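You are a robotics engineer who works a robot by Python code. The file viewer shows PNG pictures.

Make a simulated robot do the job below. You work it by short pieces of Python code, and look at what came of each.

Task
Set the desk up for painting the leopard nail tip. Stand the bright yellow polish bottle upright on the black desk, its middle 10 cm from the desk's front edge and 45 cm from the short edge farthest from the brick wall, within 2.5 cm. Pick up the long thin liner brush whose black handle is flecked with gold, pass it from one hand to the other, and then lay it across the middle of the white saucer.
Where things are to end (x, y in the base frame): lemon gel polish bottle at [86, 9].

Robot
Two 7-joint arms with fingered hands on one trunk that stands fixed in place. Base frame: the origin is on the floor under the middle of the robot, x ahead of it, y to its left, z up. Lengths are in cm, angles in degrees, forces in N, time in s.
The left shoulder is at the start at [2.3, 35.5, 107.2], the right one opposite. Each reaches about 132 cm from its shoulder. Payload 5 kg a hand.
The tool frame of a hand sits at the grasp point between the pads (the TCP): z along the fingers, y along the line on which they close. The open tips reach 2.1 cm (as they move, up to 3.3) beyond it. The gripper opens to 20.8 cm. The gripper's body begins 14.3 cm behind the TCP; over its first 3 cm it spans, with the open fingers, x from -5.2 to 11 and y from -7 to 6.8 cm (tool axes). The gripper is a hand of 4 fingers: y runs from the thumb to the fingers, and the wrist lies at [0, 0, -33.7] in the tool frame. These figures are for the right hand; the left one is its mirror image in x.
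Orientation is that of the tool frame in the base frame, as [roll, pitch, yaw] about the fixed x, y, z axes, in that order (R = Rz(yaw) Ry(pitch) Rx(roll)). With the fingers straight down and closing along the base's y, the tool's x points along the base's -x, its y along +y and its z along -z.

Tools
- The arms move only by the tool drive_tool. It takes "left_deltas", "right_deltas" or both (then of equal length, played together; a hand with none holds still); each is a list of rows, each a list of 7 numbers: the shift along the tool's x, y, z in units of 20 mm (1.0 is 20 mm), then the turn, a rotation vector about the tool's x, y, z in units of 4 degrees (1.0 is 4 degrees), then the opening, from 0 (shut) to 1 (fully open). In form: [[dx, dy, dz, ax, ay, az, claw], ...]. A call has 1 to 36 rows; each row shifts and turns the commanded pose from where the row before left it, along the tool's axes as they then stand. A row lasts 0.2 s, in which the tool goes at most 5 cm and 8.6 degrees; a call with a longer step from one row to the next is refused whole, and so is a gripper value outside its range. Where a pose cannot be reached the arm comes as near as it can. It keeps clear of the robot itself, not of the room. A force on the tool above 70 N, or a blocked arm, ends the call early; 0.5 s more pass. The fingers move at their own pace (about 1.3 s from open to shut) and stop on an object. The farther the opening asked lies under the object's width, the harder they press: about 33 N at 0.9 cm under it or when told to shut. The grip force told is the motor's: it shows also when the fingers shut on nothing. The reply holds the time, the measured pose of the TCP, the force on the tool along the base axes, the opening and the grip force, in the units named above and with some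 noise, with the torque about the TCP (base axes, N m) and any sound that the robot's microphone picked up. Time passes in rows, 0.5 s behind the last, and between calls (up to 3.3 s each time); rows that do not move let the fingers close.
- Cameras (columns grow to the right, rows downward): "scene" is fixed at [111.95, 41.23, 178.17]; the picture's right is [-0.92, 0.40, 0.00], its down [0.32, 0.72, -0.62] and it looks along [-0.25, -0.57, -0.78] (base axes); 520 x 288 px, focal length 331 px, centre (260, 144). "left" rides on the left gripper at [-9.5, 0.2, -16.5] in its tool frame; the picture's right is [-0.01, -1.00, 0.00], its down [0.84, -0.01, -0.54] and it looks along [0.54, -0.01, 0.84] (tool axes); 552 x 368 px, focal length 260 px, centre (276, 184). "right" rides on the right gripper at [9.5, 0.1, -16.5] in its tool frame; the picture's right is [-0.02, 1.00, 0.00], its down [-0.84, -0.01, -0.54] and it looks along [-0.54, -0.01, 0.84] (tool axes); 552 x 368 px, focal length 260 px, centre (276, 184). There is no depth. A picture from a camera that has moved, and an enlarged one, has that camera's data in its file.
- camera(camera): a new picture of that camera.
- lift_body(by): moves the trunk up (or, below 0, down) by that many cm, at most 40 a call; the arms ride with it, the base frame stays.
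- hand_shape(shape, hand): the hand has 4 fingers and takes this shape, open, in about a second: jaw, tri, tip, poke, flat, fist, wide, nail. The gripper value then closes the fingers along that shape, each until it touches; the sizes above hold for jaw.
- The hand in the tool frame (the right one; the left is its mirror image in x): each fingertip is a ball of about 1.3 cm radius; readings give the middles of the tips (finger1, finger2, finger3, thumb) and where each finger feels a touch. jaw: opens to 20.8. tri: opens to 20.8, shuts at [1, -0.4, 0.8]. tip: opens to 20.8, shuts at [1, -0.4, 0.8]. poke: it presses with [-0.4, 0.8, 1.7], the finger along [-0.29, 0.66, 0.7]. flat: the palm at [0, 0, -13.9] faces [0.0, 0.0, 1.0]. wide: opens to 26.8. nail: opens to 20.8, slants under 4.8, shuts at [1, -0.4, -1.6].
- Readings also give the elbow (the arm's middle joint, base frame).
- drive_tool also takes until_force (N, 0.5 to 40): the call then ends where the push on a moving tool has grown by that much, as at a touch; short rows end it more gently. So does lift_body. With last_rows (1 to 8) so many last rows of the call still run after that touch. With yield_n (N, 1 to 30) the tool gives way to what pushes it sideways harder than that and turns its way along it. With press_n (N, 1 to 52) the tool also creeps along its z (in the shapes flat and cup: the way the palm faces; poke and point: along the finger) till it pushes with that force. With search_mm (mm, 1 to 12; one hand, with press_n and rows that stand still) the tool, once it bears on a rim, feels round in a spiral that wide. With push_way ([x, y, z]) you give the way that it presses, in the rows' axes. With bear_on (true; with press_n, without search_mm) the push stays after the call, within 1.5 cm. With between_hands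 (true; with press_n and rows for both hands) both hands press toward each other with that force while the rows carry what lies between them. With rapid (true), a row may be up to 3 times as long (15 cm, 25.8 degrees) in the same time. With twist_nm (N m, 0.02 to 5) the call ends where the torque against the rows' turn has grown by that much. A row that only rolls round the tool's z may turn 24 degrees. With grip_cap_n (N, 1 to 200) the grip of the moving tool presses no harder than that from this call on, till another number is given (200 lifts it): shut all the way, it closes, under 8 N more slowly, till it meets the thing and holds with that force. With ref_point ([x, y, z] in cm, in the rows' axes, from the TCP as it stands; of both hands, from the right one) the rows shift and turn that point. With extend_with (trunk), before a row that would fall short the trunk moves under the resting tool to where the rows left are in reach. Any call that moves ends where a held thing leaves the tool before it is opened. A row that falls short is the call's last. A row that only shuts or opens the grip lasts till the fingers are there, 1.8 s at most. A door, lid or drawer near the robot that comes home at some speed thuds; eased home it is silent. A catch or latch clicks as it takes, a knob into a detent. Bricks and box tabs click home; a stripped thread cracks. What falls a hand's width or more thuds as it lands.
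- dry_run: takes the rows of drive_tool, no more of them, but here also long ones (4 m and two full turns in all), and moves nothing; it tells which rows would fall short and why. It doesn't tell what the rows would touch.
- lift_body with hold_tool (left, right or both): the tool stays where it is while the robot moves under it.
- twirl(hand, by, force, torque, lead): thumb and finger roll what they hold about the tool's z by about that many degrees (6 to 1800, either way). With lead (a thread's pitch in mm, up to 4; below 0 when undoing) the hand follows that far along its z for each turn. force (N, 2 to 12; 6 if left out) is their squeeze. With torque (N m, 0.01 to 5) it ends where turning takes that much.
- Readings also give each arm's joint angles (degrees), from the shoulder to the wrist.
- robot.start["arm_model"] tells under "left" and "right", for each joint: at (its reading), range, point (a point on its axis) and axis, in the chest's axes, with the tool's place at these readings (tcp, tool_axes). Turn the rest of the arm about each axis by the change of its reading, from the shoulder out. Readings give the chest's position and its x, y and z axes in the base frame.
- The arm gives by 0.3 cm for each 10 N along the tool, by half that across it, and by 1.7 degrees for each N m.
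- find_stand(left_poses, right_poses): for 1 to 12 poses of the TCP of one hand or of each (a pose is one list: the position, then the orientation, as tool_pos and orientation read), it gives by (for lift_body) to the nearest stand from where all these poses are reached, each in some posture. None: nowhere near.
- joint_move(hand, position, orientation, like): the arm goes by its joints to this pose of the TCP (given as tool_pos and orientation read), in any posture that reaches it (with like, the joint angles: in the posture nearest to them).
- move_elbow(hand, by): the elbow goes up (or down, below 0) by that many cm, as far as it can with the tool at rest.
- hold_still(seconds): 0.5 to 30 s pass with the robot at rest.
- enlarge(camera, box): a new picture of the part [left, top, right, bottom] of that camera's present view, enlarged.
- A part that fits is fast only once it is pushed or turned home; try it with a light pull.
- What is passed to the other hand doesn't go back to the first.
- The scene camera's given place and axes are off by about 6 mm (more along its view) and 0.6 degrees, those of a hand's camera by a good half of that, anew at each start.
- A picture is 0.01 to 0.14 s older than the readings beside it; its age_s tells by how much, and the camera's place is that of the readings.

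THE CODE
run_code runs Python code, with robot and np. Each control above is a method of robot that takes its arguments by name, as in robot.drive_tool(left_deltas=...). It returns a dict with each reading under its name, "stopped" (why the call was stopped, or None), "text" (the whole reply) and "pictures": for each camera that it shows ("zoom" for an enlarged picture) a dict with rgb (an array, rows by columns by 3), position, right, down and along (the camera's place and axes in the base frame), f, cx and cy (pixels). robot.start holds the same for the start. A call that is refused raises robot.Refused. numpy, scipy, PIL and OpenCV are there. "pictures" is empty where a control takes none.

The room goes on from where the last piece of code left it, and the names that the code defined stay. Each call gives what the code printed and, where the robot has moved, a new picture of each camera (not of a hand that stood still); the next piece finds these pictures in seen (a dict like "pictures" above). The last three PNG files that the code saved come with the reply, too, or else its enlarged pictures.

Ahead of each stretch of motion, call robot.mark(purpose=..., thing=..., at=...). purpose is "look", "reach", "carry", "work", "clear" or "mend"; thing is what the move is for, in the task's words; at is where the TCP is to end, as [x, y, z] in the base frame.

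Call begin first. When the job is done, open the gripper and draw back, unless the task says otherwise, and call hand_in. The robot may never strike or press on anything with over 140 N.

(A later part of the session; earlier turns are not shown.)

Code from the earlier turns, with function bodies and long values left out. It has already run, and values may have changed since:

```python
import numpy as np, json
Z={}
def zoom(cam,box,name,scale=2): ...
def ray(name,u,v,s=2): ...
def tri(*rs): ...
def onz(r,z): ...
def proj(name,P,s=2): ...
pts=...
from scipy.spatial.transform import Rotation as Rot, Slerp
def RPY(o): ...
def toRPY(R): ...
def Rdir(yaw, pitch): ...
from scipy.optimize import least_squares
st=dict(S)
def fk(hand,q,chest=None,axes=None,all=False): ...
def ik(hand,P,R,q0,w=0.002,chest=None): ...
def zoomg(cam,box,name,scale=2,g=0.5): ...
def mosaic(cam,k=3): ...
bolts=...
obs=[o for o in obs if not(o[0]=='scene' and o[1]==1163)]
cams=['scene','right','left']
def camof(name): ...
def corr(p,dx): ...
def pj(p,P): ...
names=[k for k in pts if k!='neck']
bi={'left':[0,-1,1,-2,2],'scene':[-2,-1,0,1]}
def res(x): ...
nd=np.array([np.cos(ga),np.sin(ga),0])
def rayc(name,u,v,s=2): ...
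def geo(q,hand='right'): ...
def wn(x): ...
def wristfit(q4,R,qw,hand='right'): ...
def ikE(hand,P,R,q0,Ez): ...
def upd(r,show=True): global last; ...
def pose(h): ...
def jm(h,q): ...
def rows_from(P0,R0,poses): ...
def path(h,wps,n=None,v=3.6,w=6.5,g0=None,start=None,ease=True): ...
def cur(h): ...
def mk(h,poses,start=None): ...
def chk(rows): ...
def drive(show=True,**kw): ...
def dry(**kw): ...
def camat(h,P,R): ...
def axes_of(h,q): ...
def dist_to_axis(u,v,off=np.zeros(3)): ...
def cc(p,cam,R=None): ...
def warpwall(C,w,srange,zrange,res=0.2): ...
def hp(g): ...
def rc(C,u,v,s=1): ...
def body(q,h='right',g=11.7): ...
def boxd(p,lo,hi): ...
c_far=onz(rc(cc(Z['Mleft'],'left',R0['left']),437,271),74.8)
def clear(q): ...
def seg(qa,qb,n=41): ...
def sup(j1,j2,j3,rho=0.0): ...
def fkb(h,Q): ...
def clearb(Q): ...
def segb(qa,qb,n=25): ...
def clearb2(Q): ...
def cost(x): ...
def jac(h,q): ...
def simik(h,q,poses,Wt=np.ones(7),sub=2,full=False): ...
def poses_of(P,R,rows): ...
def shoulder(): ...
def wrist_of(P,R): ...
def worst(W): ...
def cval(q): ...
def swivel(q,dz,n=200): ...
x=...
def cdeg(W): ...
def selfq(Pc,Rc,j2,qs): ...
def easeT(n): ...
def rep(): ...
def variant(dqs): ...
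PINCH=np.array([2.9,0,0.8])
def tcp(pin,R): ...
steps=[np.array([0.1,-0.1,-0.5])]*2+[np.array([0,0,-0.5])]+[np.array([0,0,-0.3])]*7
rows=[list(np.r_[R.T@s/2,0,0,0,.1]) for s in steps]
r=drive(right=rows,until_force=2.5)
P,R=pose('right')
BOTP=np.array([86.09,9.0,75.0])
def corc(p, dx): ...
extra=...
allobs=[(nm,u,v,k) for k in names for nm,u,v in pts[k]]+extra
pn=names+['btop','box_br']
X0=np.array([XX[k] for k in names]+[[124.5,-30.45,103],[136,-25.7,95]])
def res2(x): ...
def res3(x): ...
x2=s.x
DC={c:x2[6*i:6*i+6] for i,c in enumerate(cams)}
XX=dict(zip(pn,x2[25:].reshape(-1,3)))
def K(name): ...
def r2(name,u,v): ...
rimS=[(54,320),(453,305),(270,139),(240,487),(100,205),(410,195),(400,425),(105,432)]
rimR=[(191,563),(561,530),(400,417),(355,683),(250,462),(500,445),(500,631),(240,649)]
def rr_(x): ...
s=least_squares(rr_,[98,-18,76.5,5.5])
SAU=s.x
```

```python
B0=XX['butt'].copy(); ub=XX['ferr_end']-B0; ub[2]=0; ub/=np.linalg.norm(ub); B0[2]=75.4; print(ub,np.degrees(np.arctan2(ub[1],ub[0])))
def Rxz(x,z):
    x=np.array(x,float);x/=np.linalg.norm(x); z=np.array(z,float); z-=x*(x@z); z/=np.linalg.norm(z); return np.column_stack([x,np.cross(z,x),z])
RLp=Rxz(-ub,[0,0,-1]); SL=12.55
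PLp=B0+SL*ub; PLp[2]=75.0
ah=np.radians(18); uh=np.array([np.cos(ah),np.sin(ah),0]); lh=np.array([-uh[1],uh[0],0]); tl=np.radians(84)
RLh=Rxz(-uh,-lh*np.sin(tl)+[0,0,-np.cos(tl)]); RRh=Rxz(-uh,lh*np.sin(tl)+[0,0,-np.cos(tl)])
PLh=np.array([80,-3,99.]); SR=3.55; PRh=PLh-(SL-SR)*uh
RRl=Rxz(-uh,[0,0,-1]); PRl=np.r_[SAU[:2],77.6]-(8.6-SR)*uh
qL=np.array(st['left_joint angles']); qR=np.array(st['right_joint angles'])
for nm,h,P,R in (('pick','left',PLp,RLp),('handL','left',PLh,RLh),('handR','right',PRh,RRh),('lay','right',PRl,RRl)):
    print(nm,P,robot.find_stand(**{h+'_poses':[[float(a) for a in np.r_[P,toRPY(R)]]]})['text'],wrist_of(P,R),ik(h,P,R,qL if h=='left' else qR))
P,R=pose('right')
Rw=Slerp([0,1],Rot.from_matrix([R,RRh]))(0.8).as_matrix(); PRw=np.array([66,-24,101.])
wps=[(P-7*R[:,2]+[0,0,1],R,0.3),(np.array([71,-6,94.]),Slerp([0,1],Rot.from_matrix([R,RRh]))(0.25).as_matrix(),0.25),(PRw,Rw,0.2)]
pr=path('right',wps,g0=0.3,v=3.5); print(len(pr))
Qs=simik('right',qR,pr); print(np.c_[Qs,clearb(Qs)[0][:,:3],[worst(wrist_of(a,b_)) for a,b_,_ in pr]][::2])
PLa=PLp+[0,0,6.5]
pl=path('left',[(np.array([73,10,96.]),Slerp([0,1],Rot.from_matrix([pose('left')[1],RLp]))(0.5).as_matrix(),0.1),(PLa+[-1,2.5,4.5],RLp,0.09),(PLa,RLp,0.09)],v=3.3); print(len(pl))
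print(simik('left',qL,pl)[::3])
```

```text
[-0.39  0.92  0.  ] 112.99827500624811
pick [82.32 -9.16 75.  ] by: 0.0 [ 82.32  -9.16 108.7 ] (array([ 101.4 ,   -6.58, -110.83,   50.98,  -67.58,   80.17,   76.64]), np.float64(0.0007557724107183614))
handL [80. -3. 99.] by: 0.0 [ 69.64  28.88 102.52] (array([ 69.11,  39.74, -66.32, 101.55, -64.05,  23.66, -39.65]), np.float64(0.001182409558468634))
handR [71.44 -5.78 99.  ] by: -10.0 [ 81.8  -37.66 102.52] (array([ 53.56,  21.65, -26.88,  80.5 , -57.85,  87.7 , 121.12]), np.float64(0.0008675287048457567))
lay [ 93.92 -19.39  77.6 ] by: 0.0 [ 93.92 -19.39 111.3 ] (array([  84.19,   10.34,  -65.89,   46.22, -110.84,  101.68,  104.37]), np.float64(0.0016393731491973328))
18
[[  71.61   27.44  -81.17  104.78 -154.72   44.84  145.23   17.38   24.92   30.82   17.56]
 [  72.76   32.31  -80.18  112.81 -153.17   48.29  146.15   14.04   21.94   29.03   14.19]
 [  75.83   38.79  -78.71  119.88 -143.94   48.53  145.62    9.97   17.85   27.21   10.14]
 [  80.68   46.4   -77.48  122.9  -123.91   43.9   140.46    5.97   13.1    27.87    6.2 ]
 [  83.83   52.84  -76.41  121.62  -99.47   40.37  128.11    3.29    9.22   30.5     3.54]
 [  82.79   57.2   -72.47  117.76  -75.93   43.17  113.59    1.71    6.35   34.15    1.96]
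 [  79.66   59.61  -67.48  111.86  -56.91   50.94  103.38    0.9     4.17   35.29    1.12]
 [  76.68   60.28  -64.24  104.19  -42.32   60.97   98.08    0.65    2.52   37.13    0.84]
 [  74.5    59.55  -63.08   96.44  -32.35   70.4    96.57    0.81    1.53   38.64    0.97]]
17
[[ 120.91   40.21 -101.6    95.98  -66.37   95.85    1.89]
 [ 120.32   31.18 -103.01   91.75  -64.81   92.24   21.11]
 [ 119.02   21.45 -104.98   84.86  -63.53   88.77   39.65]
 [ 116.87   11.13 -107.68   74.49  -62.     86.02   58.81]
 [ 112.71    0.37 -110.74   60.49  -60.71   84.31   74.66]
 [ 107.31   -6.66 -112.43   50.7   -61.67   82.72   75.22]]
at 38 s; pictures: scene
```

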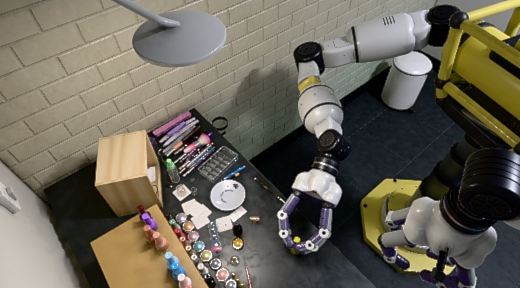

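```python
ah=np.radians(12); uh=np.array([np.cos(ah),np.sin(ah),0]); lh=np.array([-uh[1],uh[0],0])
RLh=Rxz(-uh,-lh*np.sin(tl)+[0,0,-np.cos(tl)]); RRh=Rxz(-uh,lh*np.sin(tl)+[0,0,-np.cos(tl)])
PLh=np.array([75,12,97.]); PRh=PLh-(SL-SR)*uh
RRl=Rxz(-uh,[0,0,-1]); PRl=np.r_[SAU[:2],77.6]-(8.6-SR)*uh
for nm,h,P,R in (('handL','left',PLh,RLh),('handR','right',PRh,RRh),('lay','right',PRl,RRl)):
    print(nm,P,robot.find_stand(**{h+'_poses':[[float(a) for a in np.r_[P,toRPY(R)]]]})['text'],wrist_of(P,R))
def sl(Ra,Rb,t): return Slerp([0,1],Rot.from_matrix([Ra,Rb]))(t).as_matrix()
P,R=pose('right')
Rw=sl(R,RRh,0.85); PRw=np.array([61,-3,95.])
wps=[(P-6.5*R[:,2]+[0,0,0.7],R,0.3),(np.array([72,-1,89.]),sl(R,RRh,0.25),0.25),(PRw,Rw,0.18)]
pr=path('right',wps,g0=0.3,v=3.2,w=7); print(len(pr))
Qs=simik('right',qR,pr); print(np.c_[Qs,clearb(Qs)[0][:,:3],[worst(wrist_of(a,b_)) for a,b_,_ in pr]][::2])
def handpts(h,P,R,g):
    o=g*10.4+1.3; sx=1 if h=='right' else -1
    L=[(0,0,-33.7,6.5),(0,0,-25,6),(0,3,-17.5,6),(0,-3,-17.5,6),(10*sx,0,-16.5,2.5)]
    for x_ in(2.9,-2.9):
        for s_ in(1,-1): L+=[(x_,s_*o,0.8,1.4),(x_,s_*(o+2.4),-1.8,1.7),(x_,s_*(5.8+0.45*o),-6,1.9),(x_,s_*(5.3+.2*o),-10,1.9)]
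    L=np.array(L); return P+L[:,:3]@R.T,L[:,3]
def gap(a,b_):
    A,ra=handpts('right',*a); B,rb=handpts('left',*b_); return (np.linalg.norm(A[:,None]-B[None],axis=2)-ra[:,None]-rb[None]).min()
def gapbot(h,a):
    A,ra=handpts(h,*a); dxy=np.maximum(np.linalg.norm(A[:,:2]-BOTP[:2],axis=1)-np.where(A[:,2]>80,1,1.7),0); dz=np.maximum(A[:,2]-83,0); return (np.hypot(dxy,dz)-ra).min()
def gapdesk(h,a):
    A,ra=handpts(h,*a); return (np.hypot(np.maximum(A[:,2]-75,0),np.maximum(-(A-c_far)@nd,0))-ra).min()
PL,RL=pose('left')
pl=path('left',[(np.array([78,10,97.]),sl(RL,RLp,0.5),0.1),(PLa+[-0.3,1.5,5],RLp,0.09),(PLa,RLp,0.09)],v=3.3)
dl=7; plx=[(PL,RL,0.11)]*dl+pl; prx=pr+[pr[-1]]*(len(plx)-len(pr))
print(len(plx)); print('gap',np.array([gap(a,b_) for a,b_ in zip(prx,plx)]))
print('bottle R',np.array([gapbot('right',a) for a in pr[:8]]),'L',min(gapbot('left',a) for a in pl),'desk R',min(gapdesk('right',a) for a in pr))
rowsR=mk('right',prx); rowsL=mk('left',plx); print(chk(rowsR),chk(rowsL)); d_=dry(right=rowsR,left=rowsL)
```

```text
handL [75. 12. 97.] by: 0.0 [ 68.03  44.78 100.52]
handR [66.2  10.13 97.  ] by: 0.0 [ 73.16 -22.65 100.52]
lay [ 93.79 -18.88  77.6 ] by: 0.0 [ 93.79 -18.88 111.3 ]
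17
[[  71.61   27.38  -81.2   104.56 -154.69   44.69  145.16   17.43   24.95   30.89   17.61]
 [  72.47   31.8   -80.34  111.92 -153.55   47.82  146.08   14.39   22.25   29.2    14.54]
 [  74.71   38.22  -79.    118.58 -143.58   46.9   145.96   10.34   18.15   27.65   10.5 ]
 [  78.3    44.96  -78.37  120.92 -122.71   40.82  141.57    6.71   13.82   28.46    6.93]
 [  80.12   48.35  -77.82  120.45 -102.96   37.29  134.27    5.13   11.64   29.81    5.37]
 [  78.79   50.38  -75.01  118.7   -82.72   37.29  124.75    4.18   10.16   31.51    4.39]
 [  74.52   50.9   -70.21  115.89  -65.15   40.59  116.97    3.84    9.37   31.43    3.91]
 [  69.24   49.99  -65.62  112.17  -50.8    45.25  112.24    4.17    9.28   30.95    3.92]
 [  66.5    49.03  -63.72  110.    -44.56   47.77  110.81    4.6     9.52   31.03    4.14]]
25
gap [19.31 18.74 18.35 18.42 19.15 19.76 20.51 19.95 18.6  16.94 15.73 15.05 14.27 12.49 10.84  8.92  7.29  7.01  7.3   7.24  6.5   5.67  5.15  5.31  5.55]
bottle R [ 1.4   2.17  3.75  6.03  8.58 11.05 13.13 14.6 ] L 9.578402330266876 desk R 1.2540585847165375
(25, np.float64(3.32), np.float64(7.04)) (25, np.float64(3.4), np.float64(7.53))
every row is in reach
left fingertips at the last pose, as now bent (base frame): [[79.0, -7.4, 83.0], [81.3, -12.8, 83.0], [85.7, -10.9, 83.0], [83.4, -5.5, 82.9]]
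right fingertips at the last pose, as now bent (base frame): [[57.7, -2.2, 96.5], [63.6, -2.1, 96.4], [64.2, -2.6, 94.0], [58.8, -3.3, 91.6]]
at 38 s; pictures: scene
```

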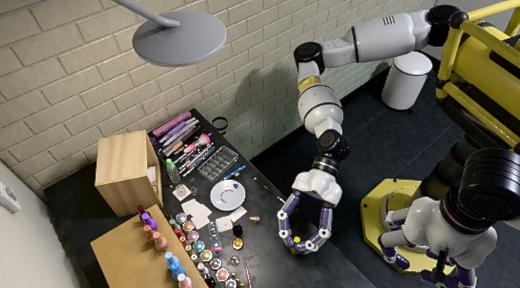

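```python
PRw=np.array([59.5,0.5,95.])
robot.mark(purpose='clear',thing='yellow polish bottle',at=[float(a) for a in PRw])
r=drive(right=[[0,0,0,0,0,0,0.3]])
zoom('right',[195,70,357,230],'r_bot8')
```

```text
time_s: 39.3
left_tool_pos: [67.93, 30.9, 100.16]
left_orientation: [-179.9, -0.1, -145.0]
left_wrist_force: [0.0, -0.5, 0.3]
left_mean force: [-0.07, -0.08, -0.11]
left_moment: [-0.01, -0.01, 0.04]
left_opening: 2.15
left_grasp_force: 0.0
left_shape: nail
left_fingertips: [[-2.9, 2.46, -1.59], [2.94, 2.38, -1.64], [2.89, -2.37, -1.61], [-2.84, -2.41, -1.46]]
left_joint angles: [120.9, 41.5, -101.5, 96.2, -66.7, 96.4, -1.2]
left_elbow: [37.95, 66.35, 127.28]
right_tool_pos: [86.48, 9.3, 80.0]
right_orientation: [179.7, 65.3, -140.3]
right_wrist_force: [-0.8, 0.1, -0.4]
right_mean force: [-0.26, 0.16, 0.1]
right_moment: [0.01, 0.0, 0.01]
right_opening: 6.14
right_grasp_force: 0.1
right_shape: tip
right_fingertips: [[2.93, 4.33, 0.79], [-2.88, 4.25, 0.79], [-2.91, -4.21, 0.71], [2.89, -4.43, 0.83]]
right_joint angles: [71.5, 26.3, -81.4, 102.6, -154.8, 43.6, 144.8]
right_elbow: [47.34, -54.59, 92.16]
right joints allow a turn about the tool's z of: [100.0, -350.0]
trunk travel left (down, up): [-45.1, 17.0]
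chest position: [0.34, 0.07, 107.35]
chest axes: [[0.9999, 0.0, -0.0122], [0.0, 1.0, 0.0], [0.0122, 0.0, 0.9999]]
r_bot8 (368, 552, 3) 597.5 276.0 262.2
at 39 s; pictures: scene, right, r_bot8.png
```

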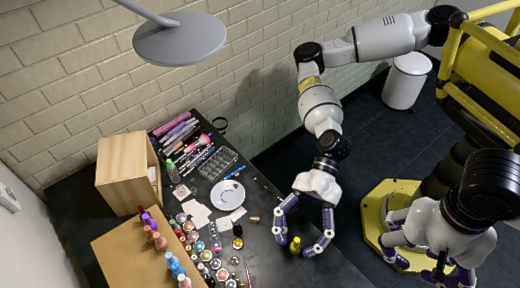

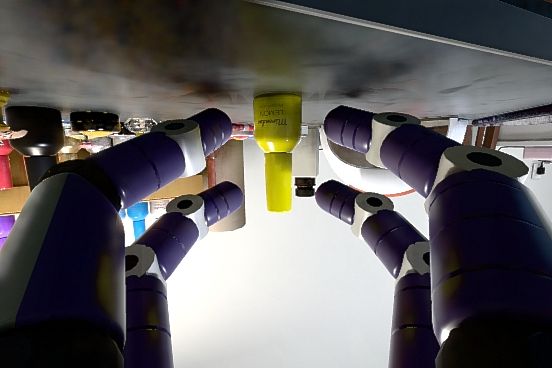

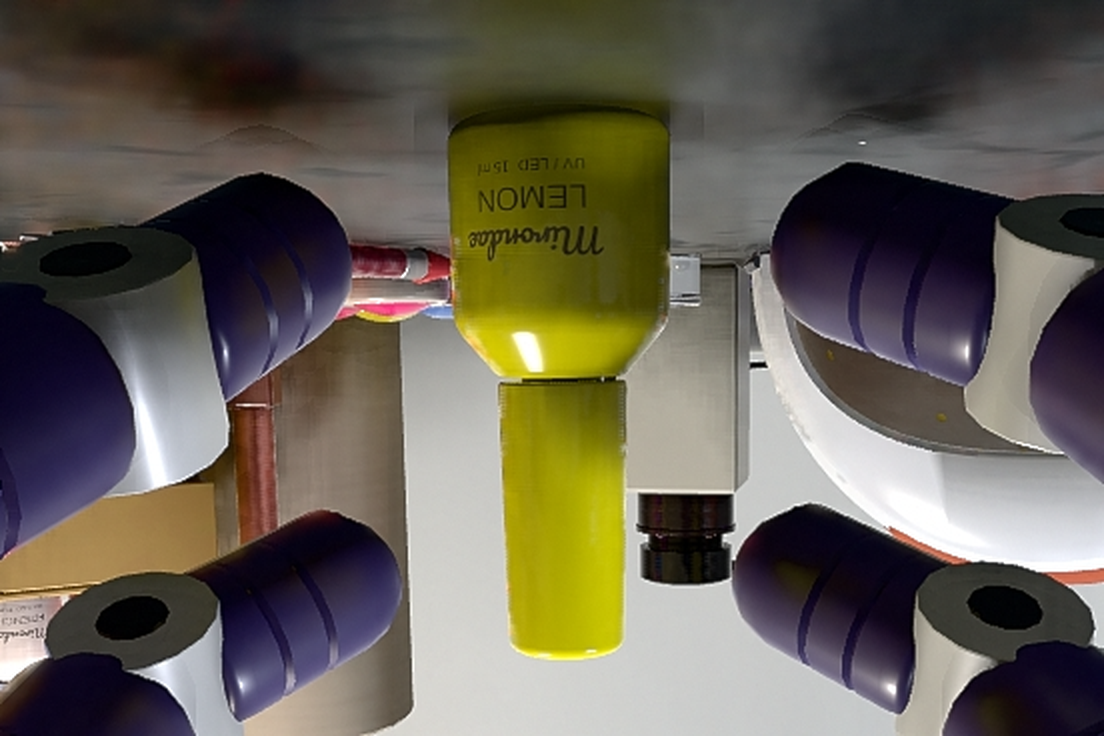

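```python
P,R=pose('right'); Rw=sl(R,RRh,0.85)
wps=[(P-6.5*R[:,2]+[0,0,0.7],R,0.3),(np.array([71.5,1,89.]),sl(R,RRh,0.25),0.25),(PRw,Rw,0.17)]
pr=path('right',wps,g0=0.3,v=3.2,w=7)
Qs=simik('right',np.array(st['right_joint angles']),pr); print('elbow',clearb(Qs)[0].min(0)[:3],min(worst(wrist_of(a,b_)) for a,b_,_ in pr))
PL,RL=pose('left'); PLa=PLp+[0,0,3.5]
pl=path('left',[(np.array([78.5,10,96.]),sl(RL,RLp,0.5),0.1),(PLa+[-0.3,1.5,6],RLp,0.09),(PLa,RLp,0.09)],v=3.3)
dl=7; plx=[(PL,RL,0.11)]*dl+pl; prx=pr+[pr[-1]]*(len(plx)-len(pr))
g_=min(gap(a,b_) for a,b_ in zip(prx,plx)); gb=min(gapbot('left',a) for a in pl); print('gap',g_,'bottle',gb,np.array([gapbot('right',a) for a in pr[:8]]))
rowsR=mk('right',prx); rowsL=mk('left',plx); print(chk(rowsR),chk(rowsL)); d_=dry(right=rowsR,left=rowsL)
if d_['text'].startswith('every row') and g_>4 and gb>4:
    robot.mark(purpose='reach',thing='liner brush',at=[float(a) for a in PLp])
    r=drive(right=rowsR,left=rowsL); rep()
    zoom('left',[176,70,376,280],'l_br1')
```

```text
elbow [ 4.98 11.07 27.45] 4.903953318379173
gap 6.42633291256327 bottle 8.381277997928834 [ 1.34  2.12  4.03  6.25  8.74 11.09 12.93 14.43]
(25, np.float64(3.49), np.float64(7.47)) (25, np.float64(3.52), np.float64(7.67))
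every row is in reach
left fingertips at the last pose, as now bent (base frame): [[79.0, -7.4, 80.0], [81.3, -12.8, 80.0], [85.7, -10.9, 80.0], [83.4, -5.5, 79.9]]
right fingertips at the last pose, as now bent (base frame): [[55.7, 1.7, 98.2], [61.4, 2.5, 99.1], [63.2, 0.7, 91.1], [57.6, -0.2, 89.9]]
time_s: 44.8
left_tool_pos: [82.3, -9.18, 78.41]
left_orientation: [-179.8, 0.3, -67.0]
left_wrist_force: [0.3, 0.0, 0.4]
left_moment: [-0.03, 0.04, -0.02]
left_opening: 1.91
left_grasp_force: 0.0
left_shape: nail
left_fingertips: [[-2.86, 2.18, -1.53], [2.83, 2.22, -1.63], [2.91, -2.19, -1.57], [-2.96, -2.16, -1.46]]
left_joint angles: [105.0, -7.2, -113.0, 50.6, -63.3, 81.0, 75.8]
left_elbow: [51.24, 25.96, 117.8]
right_tool_pos: [59.63, 0.31, 94.82]
right_orientation: [104.2, 10.7, -171.4]
right_wrist_force: [0.5, 0.1, -0.2]
right_moment: [0.05, 0.02, 0.03]
right_opening: 3.63
right_grasp_force: 0.0
right_shape: tip
right_fingertips: [[2.85, 3.13, 0.77], [-2.83, 3.17, 0.89], [-2.83, -2.96, 0.86], [2.81, -3.16, 0.81]]
right_joint angles: [65.7, 46.5, -63.1, 112.3, -49.4, 44.9, 115.4]
right_elbow: [36.78, -70.22, 92.57]
left joints allow a turn about the tool's z of: [250.0, -100.0]
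right joints allow a turn about the tool's z of: [130.0, -300.0]
trunk travel left (down, up): [-45.1, 17.0]
chest position: [0.34, -0.04, 106.91]
chest axes: [[0.9999, 0.0, -0.0131], [0.0, 1.0, 0.0], [0.0131, 0.0, 0.9999]]
stopped None c 40.08 worst 5.02 [[ 5.61 11.27 29.49  1.52 50.  ]] [ 62.96 -32.21 102.85] [ 37.01 -70.26  92.55] model off [ 0.1  -0.03  0.06]
l_br1 (368, 552, 3) 455.2 276.0 199.8
at 45 s; pictures: scene, right, left, l_br1.png
```

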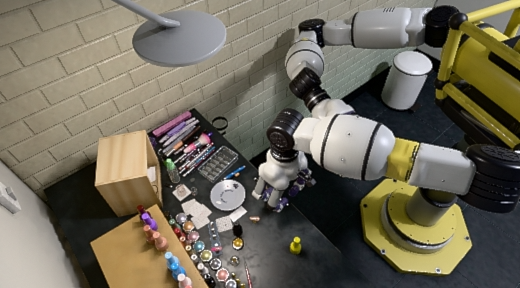

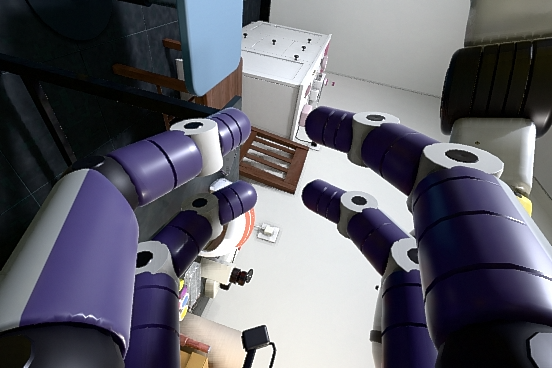

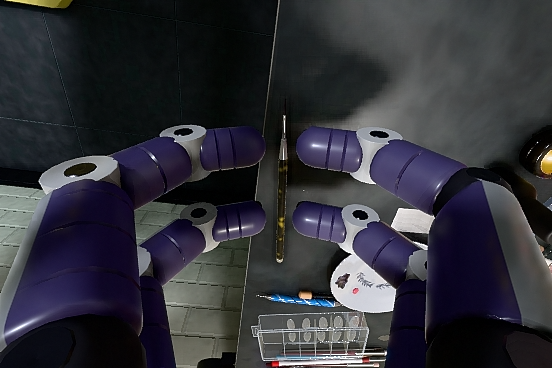

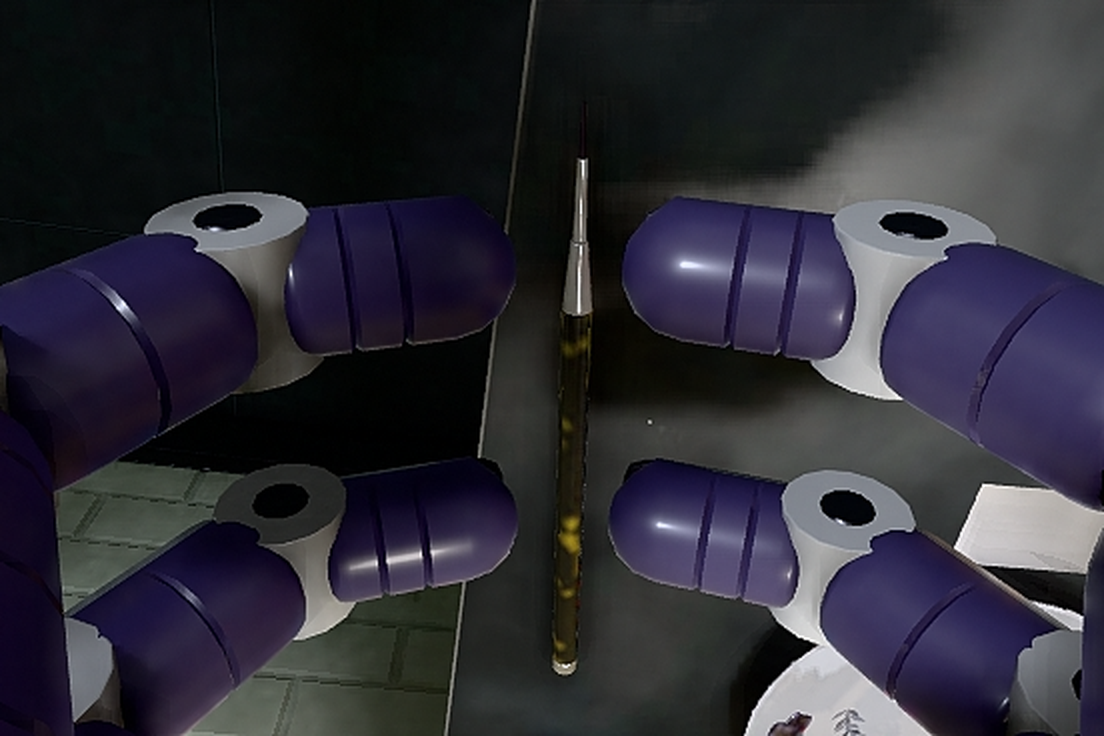

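```python
P,R=pose('left')
def tf(X): return R.T@(np.array(X)-P)
for nm,u,v,z in (('butt',564,668,75.4),('ferr',578,313,75.4),('ferr_mid',580,242,75.4),('ferr_end',583,157,75.4),('tip',584,100,75.4),('edge1',533,0,75),('edge2',511,190,75),('edge3',480,450,75),('speck2',650,422,75)):
    X=onz(r2('l_br1',u,v),z); print(nm,X,tf(X),XX.get(nm))
# finger midlines
for (u,v),xt in (((569.5,262),-2.9),((563.5,521),2.9)):
    X=onz(r2('l_br1',u,v),P[2]+1.55); print('mid',tf(X))
zoomg('left',[236,120,326,180],'l_nail1',g=0.6); zoomg('left',[236,190,326,250],'l_nail2',g=0.6)
```

```text
butt [ 87.91 -20.92  75.4 ] [13.01 -0.56  2.94] [ 87.22 -20.71  75.32]
ferr [83.06 -9.28 75.4 ] [ 0.4  -0.65  3.01] [82.38 -9.19 75.41]
ferr_mid [82.33 -7.58 75.4 ] [-1.44 -0.64  3.02] None
ferr_end [81.56 -5.74 75.4 ] [-3.44 -0.65  3.03] [80.92 -5.86 75.41]
tip [81.06 -4.61 75.4 ] [-4.67 -0.63  3.04] [80.46 -4.72 75.41]
edge1 [79.31 -3.29 75.  ] [-6.57  0.46  3.44] None
edge2 [80.43 -7.21 75.  ] [-2.52  0.96  3.42] None
edge3 [ 82.45 -14.34  75.  ] [4.82 1.89 3.38] None
speck2 [ 86.27 -11.65  75.  ] [ 3.84 -2.68  3.4 ] [ 85.59 -11.63  75.02]
mid [-2.99 -0.31 -1.53]
mid [ 3.09 -0.32 -1.57]
l_nail1 (368, 552, 3) 1593.3 245.3 392.5
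l_nail2 (368, 552, 3) 1593.3 245.3 -36.8
at 45 s; pictures: l_nail1.png, l_nail2.png
```

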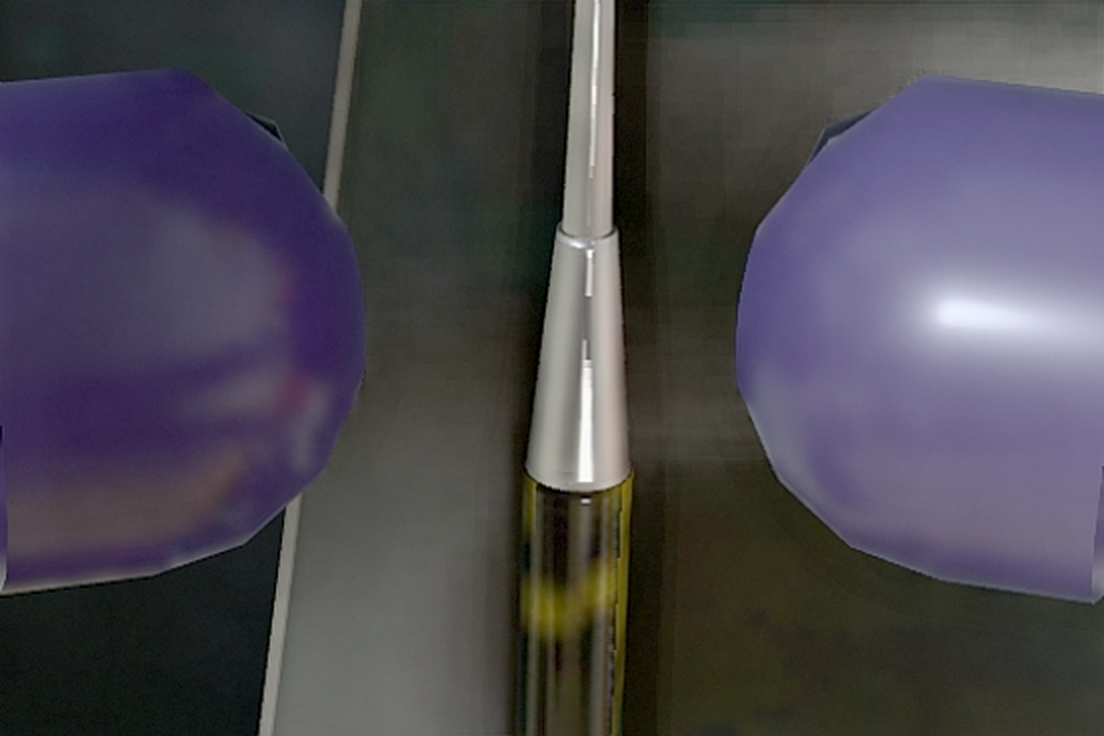

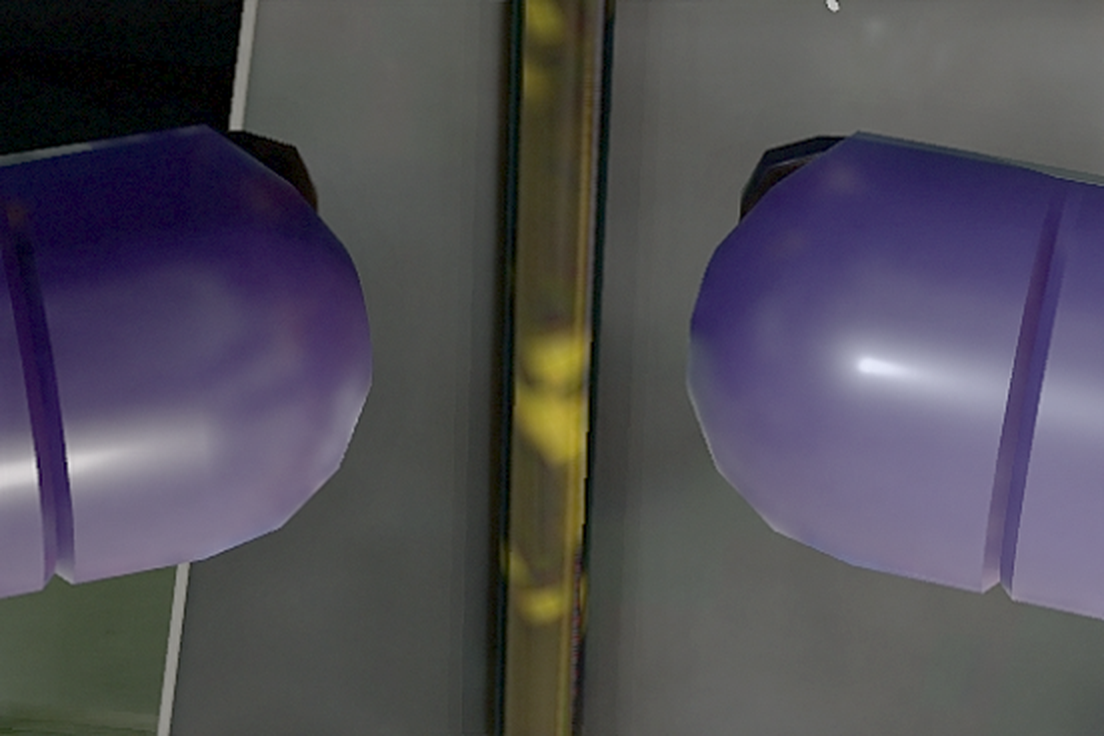

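```python
P,R=pose('left'); Pt=P+R@np.array([0.15,-0.3,0]); Pt[2]=75.3
Rt=Rxz(R[:,0]*[1,1,0],[0,0,-1])
ps=[(np.r_[P[:2]+(Pt[:2]-P[:2])*a,P[2]+(Pt[2]-P[2])*b_],sl(R,Rt,a),0.078) for a,b_ in((.5,.25),(.9,.6),(1,.85),(1,1))]
r=drive(left=mk('left',ps)); print(r['stopped'])
zoom('left',[176,70,376,320],'l_br2')
```

```text
time_s: 46.0
left_tool_pos: [82.57, -9.13, 75.33]
left_orientation: [179.7, -0.2, -67.0]
left_wrist_force: [-1.8, -0.1, -0.1]
left_moment: [0.0, -0.09, 0.0]
left_opening: 1.58
left_grasp_force: 0.0
left_shape: nail
left_fingertips: [[-2.87, 2.09, -1.47], [2.86, 2.09, -1.57], [2.9, -2.14, -1.48], [-2.82, -2.09, -1.65]]
left_joint angles: [103.0, -7.2, -113.5, 50.2, -64.1, 79.4, 75.5]
left_elbow: [51.79, 25.74, 116.34]
right_tool_pos: [59.61, 0.31, 94.83]
right_orientation: [104.1, 10.7, -171.4]
right_wrist_force: [0.2, -0.1, -0.7]
right_moment: [0.0, -0.02, 0.04]
right_opening: 3.63
right_grasp_force: 0.0
right_shape: tip
right_fingertips: [[2.85, 3.13, 0.77], [-2.83, 3.17, 0.89], [-2.83, -2.96, 0.86], [2.81, -3.16, 0.81]]
right_joint angles: [65.7, 46.5, -63.1, 112.3, -49.4, 44.9, 115.4]
right_elbow: [36.78, -70.22, 92.57]
left joints allow a turn about the tool's z of: [250.0, -100.0]
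trunk travel left (down, up): [-45.1, 17.0]
chest position: [0.32, -0.04, 106.91]
chest axes: [[0.9999, 0.0, -0.0128], [0.0, 1.0, 0.0], [0.0128, 0.0, 0.9999]]
None
l_br2 (368, 552, 3) 382.4 276.0 167.8
at 46 s; pictures: scene, left, l_br2.png
```

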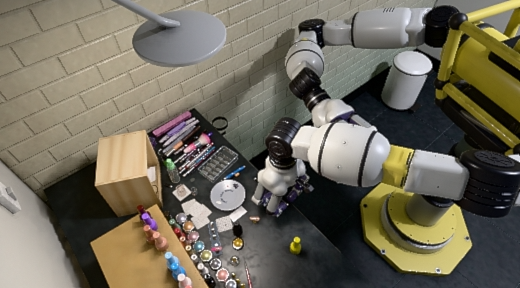

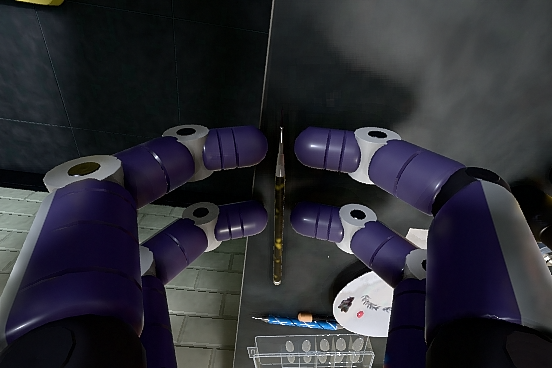

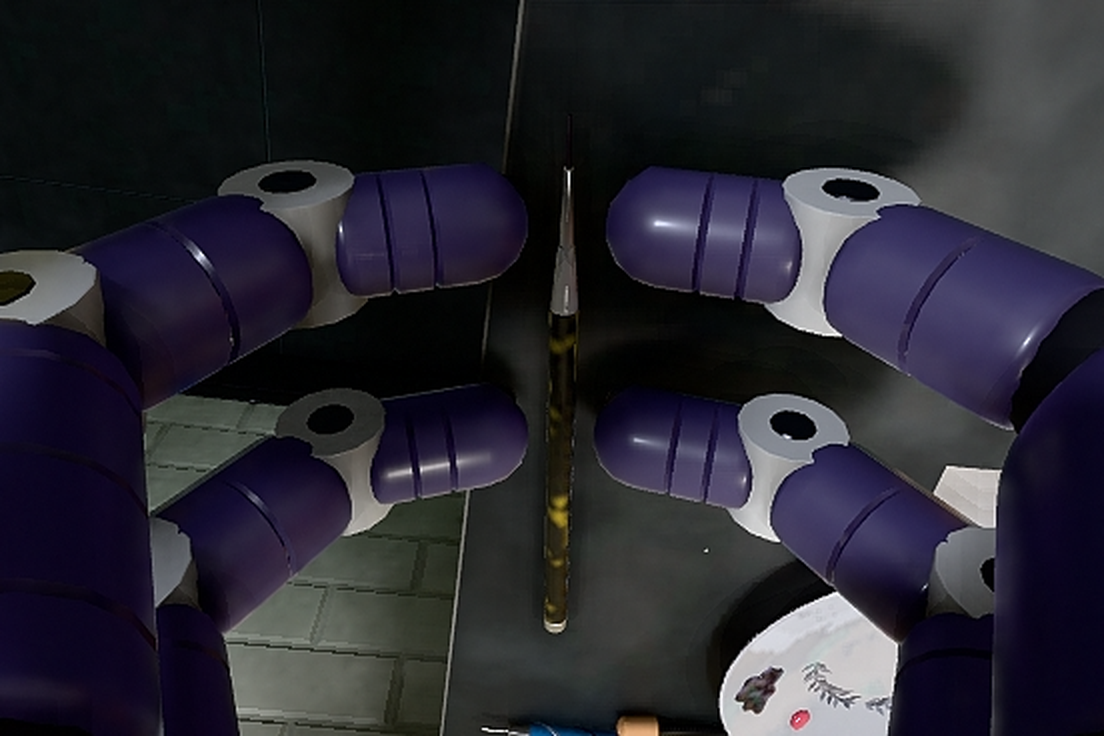

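```python
r=drive(left=[[0,0,0,0,0,0,0.078]]*3,press_n=3)
print('----')
if pose('left')[0][2]>74.2 and r['left_mean force'][2]>1.5:
    r=drive(left=[[0,0,0,0,0,0,0.0]],press_n=3,grip_cap_n=5)
zoom('left',[206,100,356,300],'l_br3')
```

```text
time_s: 46.8
left_tool_pos: [82.51, -9.2, 74.89]
left_orientation: [179.7, -0.2, -67.0]
left_wrist_force: [-0.8, 0.0, -0.1]
left_mean force: [0.4, -0.56, 0.07]
left_moment: [0.03, 0.02, 0.0]
left_opening: 1.58
left_grasp_force: 0.0
left_shape: nail
left_fingertips: [[-2.87, 2.09, -1.47], [2.86, 2.09, -1.57], [2.9, -2.14, -1.48], [-2.82, -2.09, -1.65]]
left_joint angles: [102.7, -7.2, -113.6, 50.2, -64.2, 79.2, 75.5]
left_elbow: [51.7, 25.67, 115.86]
right_tool_pos: [59.61, 0.31, 94.83]
right_orientation: [104.1, 10.7, -171.4]
right_wrist_force: [-0.3, 0.5, -0.3]
right_mean force: [-0.17, -0.15, -0.03]
right_moment: [0.01, 0.0, -0.05]
right_opening: 3.63
right_grasp_force: 0.1
right_shape: tip
right_fingertips: [[2.85, 3.13, 0.77], [-2.83, 3.17, 0.89], [-2.83, -2.96, 0.86], [2.81, -3.16, 0.81]]
right_joint angles: [65.7, 46.5, -63.1, 112.3, -49.4, 44.9, 115.4]
right_elbow: [36.78, -70.22, 92.57]
left joints allow a turn about the tool's z of: [250.0, -100.0]
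trunk travel left (down, up): [-45.1, 17.0]
chest position: [0.32, -0.04, 106.9]
chest axes: [[0.9999, 0.0, -0.0129], [0.0, 1.0, 0.0], [0.0129, 0.0, 0.9999]]
----
l_br3 (368, 552, 3) 478.0 266.8 154.6
at 47 s; pictures: scene, left, l_br3.png
```

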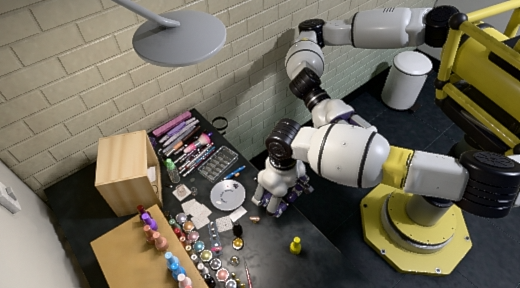

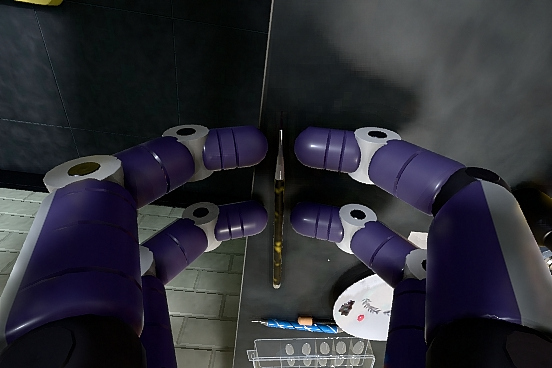

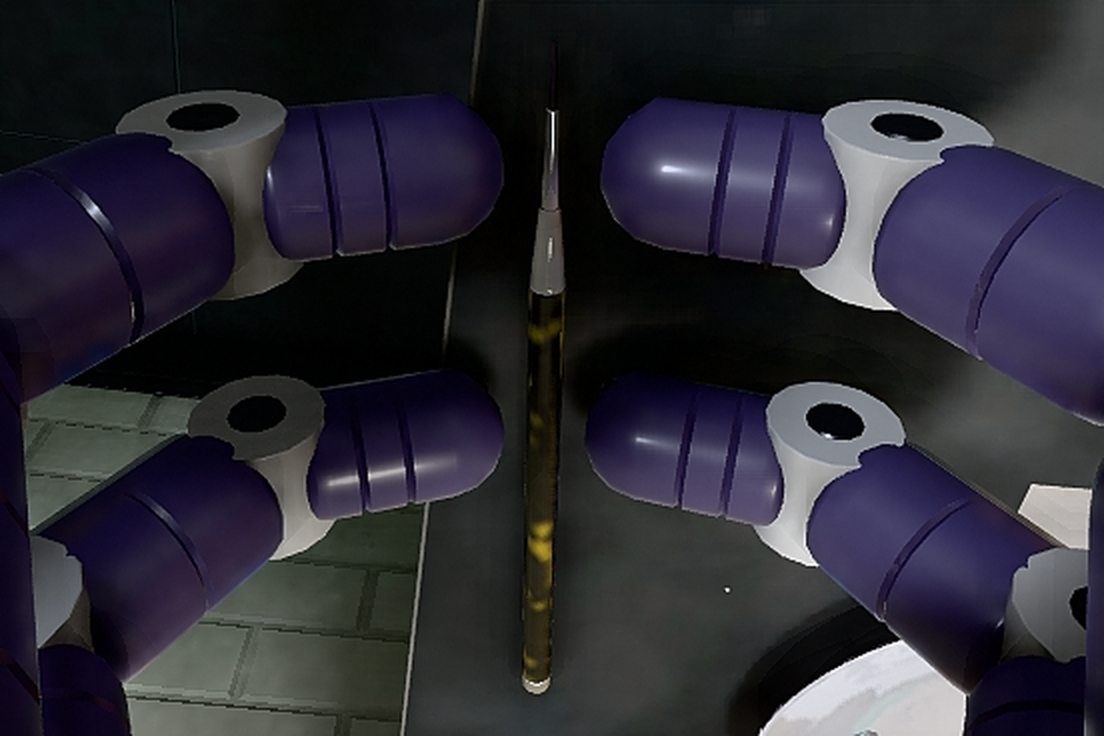

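```python
r=drive(left=[[0,0,0,0,0,0,0.078]]*4,press_n=3)
print('----')
if pose('left')[0][2]>74.0 and max(r['left_mean force'][2],r['left_wrist_force'][2])>1.8:
    r=drive(left=[[0,0,0,0,0,0,0.0]],press_n=3,grip_cap_n=5)
zoom('left',[206,100,356,300],'l_br3')
```

```text
time_s: 47.8
left_tool_pos: [82.63, -9.06, 74.73]
left_orientation: [179.7, -0.3, -67.0]
left_wrist_force: [-0.2, 0.0, 2.5]
left_mean force: [-0.31, 0.02, 1.77]
left_moment: [-0.01, -0.02, -0.01]
left_opening: 1.59
left_grasp_force: 0.0
left_shape: nail
left_fingertips: [[-2.87, 2.09, -1.47], [2.86, 2.09, -1.57], [2.9, -2.14, -1.48], [-2.82, -2.09, -1.65]]
left_touch: [[-3.26, 1.17, -0.35], [2.88, 2.12, -0.31], [2.86, -2.2, -0.28], -]
left_joint angles: [102.6, -7.2, -113.6, 50.3, -64.3, 79.0, 75.5]
left_elbow: [51.91, 25.74, 115.83]
right_tool_pos: [59.6, 0.32, 94.83]
right_orientation: [104.1, 10.7, -171.4]
right_wrist_force: [0.5, -0.5, 0.6]
right_mean force: [0.12, -0.13, -0.07]
right_moment: [0.01, 0.0, 0.0]
right_opening: 3.63
right_grasp_force: 0.1
right_shape: tip
right_fingertips: [[2.85, 3.13, 0.77], [-2.83, 3.17, 0.89], [-2.83, -2.96, 0.86], [2.81, -3.16, 0.81]]
right_joint angles: [65.7, 46.5, -63.1, 112.3, -49.4, 44.9, 115.4]
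right_elbow: [36.78, -70.22, 92.57]
left joints allow a turn about the tool's z of: [250.0, -100.0]
trunk travel left (down, up): [-45.1, 17.0]
chest position: [0.31, -0.04, 106.91]
chest axes: [[0.9999, 0.0, -0.0128], [0.0, 1.0, 0.0], [0.0128, 0.0, 0.9999]]
----
time_s: 48.7
left_tool_pos: [82.64, -9.06, 74.78]
left_orientation: [179.7, -0.3, -67.0]
left_wrist_force: [-0.1, 0.4, 3.7]
left_moment: [-0.09, -0.07, -0.01]
left_opening: 0.0
left_grasp_force: 2.7
left_shape: nail
left_fingertips: [[-2.92, 1.07, -1.44], [2.9, 1.27, -1.52], [2.94, -1.32, -1.55], [-2.97, -1.26, -1.49]]
left_touch: [-, [2.9, 0.57, -0.59], [2.88, -0.59, -0.63], -]
left_joint angles: [102.6, -7.1, -113.6, 50.3, -64.3, 78.9, 75.5]
left_elbow: [51.91, 25.74, 115.83]
right_tool_pos: [59.59, 0.32, 94.84]
right_orientation: [104.1, 10.7, -171.4]
right_wrist_force: [0.4, -0.7, -0.1]
right_moment: [0.01, 0.02, 0.04]
right_opening: 3.63
right_grasp_force: 0.0
right_shape: tip
right_fingertips: [[2.85, 3.13, 0.77], [-2.83, 3.17, 0.89], [-2.83, -2.96, 0.86], [2.81, -3.16, 0.81]]
right_joint angles: [65.7, 46.5, -63.1, 112.3, -49.4, 44.9, 115.4]
right_elbow: [36.78, -70.22, 92.57]
left joints allow a turn about the tool's z of: [250.0, -100.0]
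trunk travel left (down, up): [-45.1, 17.0]
chest position: [0.31, -0.04, 106.91]
chest axes: [[0.9999, 0.0, -0.0127], [0.0, 1.0, 0.0], [0.0127, 0.0, 0.9999]]
l_br3 (368, 552, 3) 478.0 266.8 154.6
at 49 s; pictures: scene, left, l_br3.png
```

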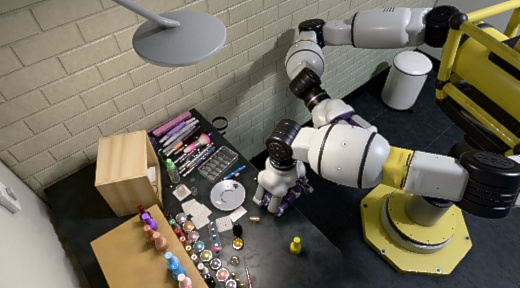

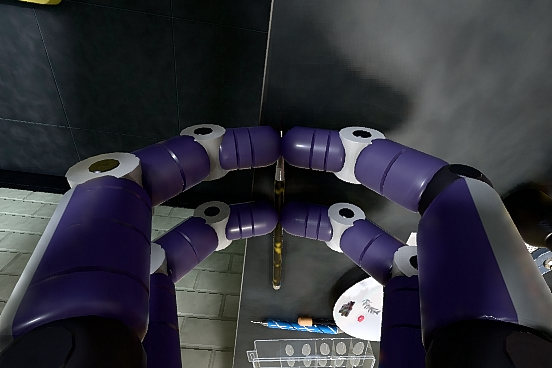

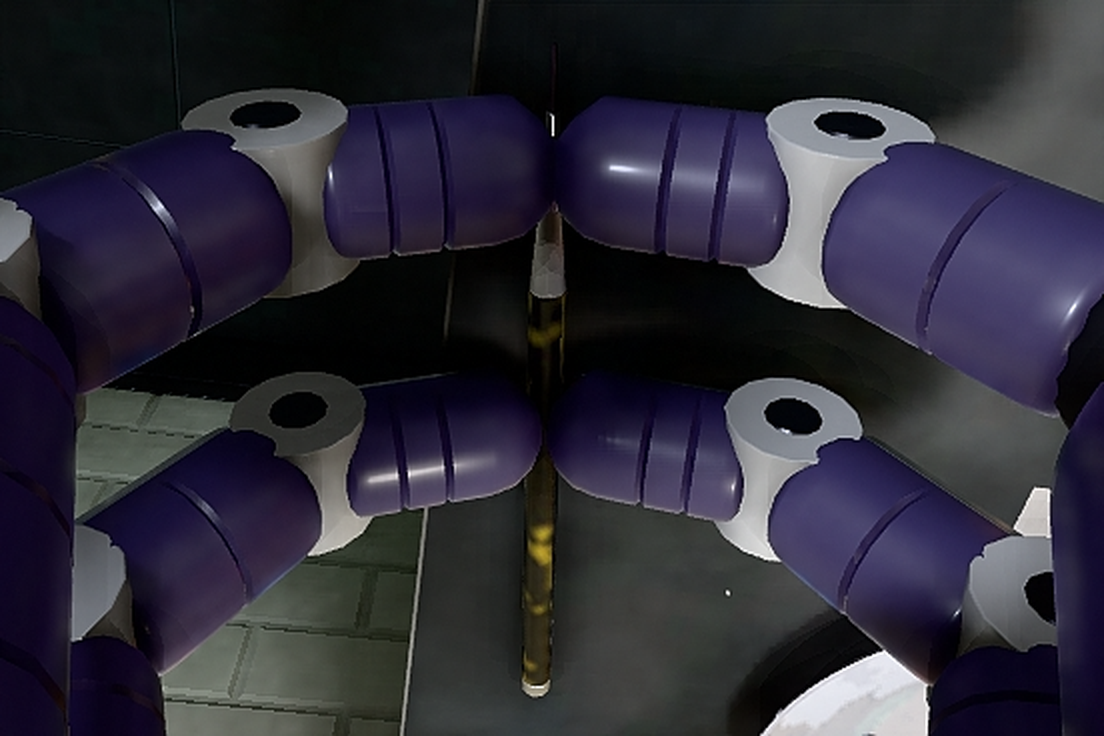

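```python
robot.mark(purpose='carry',thing='liner brush',at=[float(a) for a in PLh])
r=drive(left=[[0,0,-0.4,0,0,0,0.0]]*5); print(r['stopped'])
zoom('left',[206,100,356,300],'l_br4'); zoom('scene',[235,160,325,220],'s_br4')
```

```text
time_s: 50.3
left_tool_pos: [82.77, -9.04, 78.56]
left_orientation: [179.7, -0.2, -67.0]
left_wrist_force: [0.0, -0.9, 0.5]
left_moment: [-0.02, 0.01, -0.02]
left_opening: 0.0
left_grasp_force: 5.0
left_shape: nail
left_fingertips: [[-2.95, 0.85, -1.69], [2.94, 1.15, -1.65], [2.94, -1.29, -1.59], [-2.9, -1.19, -1.65]]
left_touch: [[-2.36, -0.03, -0.61], [3.28, 0.25, -0.63], [2.89, -0.37, -0.57], [-2.52, -0.24, -0.72]]
left_joint angles: [104.8, -7.0, -112.3, 50.0, -63.4, 81.4, 75.2]
left_elbow: [51.3, 26.25, 117.88]
right_tool_pos: [59.62, 0.32, 94.81]
right_orientation: [104.1, 10.7, -171.4]
right_wrist_force: [0.1, 0.7, -0.3]
right_moment: [0.02, 0.02, 0.01]
right_opening: 3.63
right_grasp_force: 0.0
right_shape: tip
right_fingertips: [[2.85, 3.13, 0.77], [-2.83, 3.17, 0.89], [-2.83, -2.96, 0.86], [2.81, -3.16, 0.81]]
right_joint angles: [65.7, 46.5, -63.1, 112.3, -49.4, 44.9, 115.4]
right_elbow: [36.78, -70.22, 92.57]
left joints allow a turn about the tool's z of: [250.0, -100.0]
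trunk travel left (down, up): [-44.7, 17.4]
chest position: [0.34, -0.04, 106.9]
chest axes: [[0.9999, 0.0, -0.0131], [0.0, 1.0, 0.0], [0.0131, 0.0, 0.9999]]
None
l_br4 (368, 552, 3) 478.0 266.8 154.6
s_br4 (288, 520, 3) 1588.5 164.0 -76.8
at 50 s; pictures: scene, left, l_br4.png, s_br4.png
```

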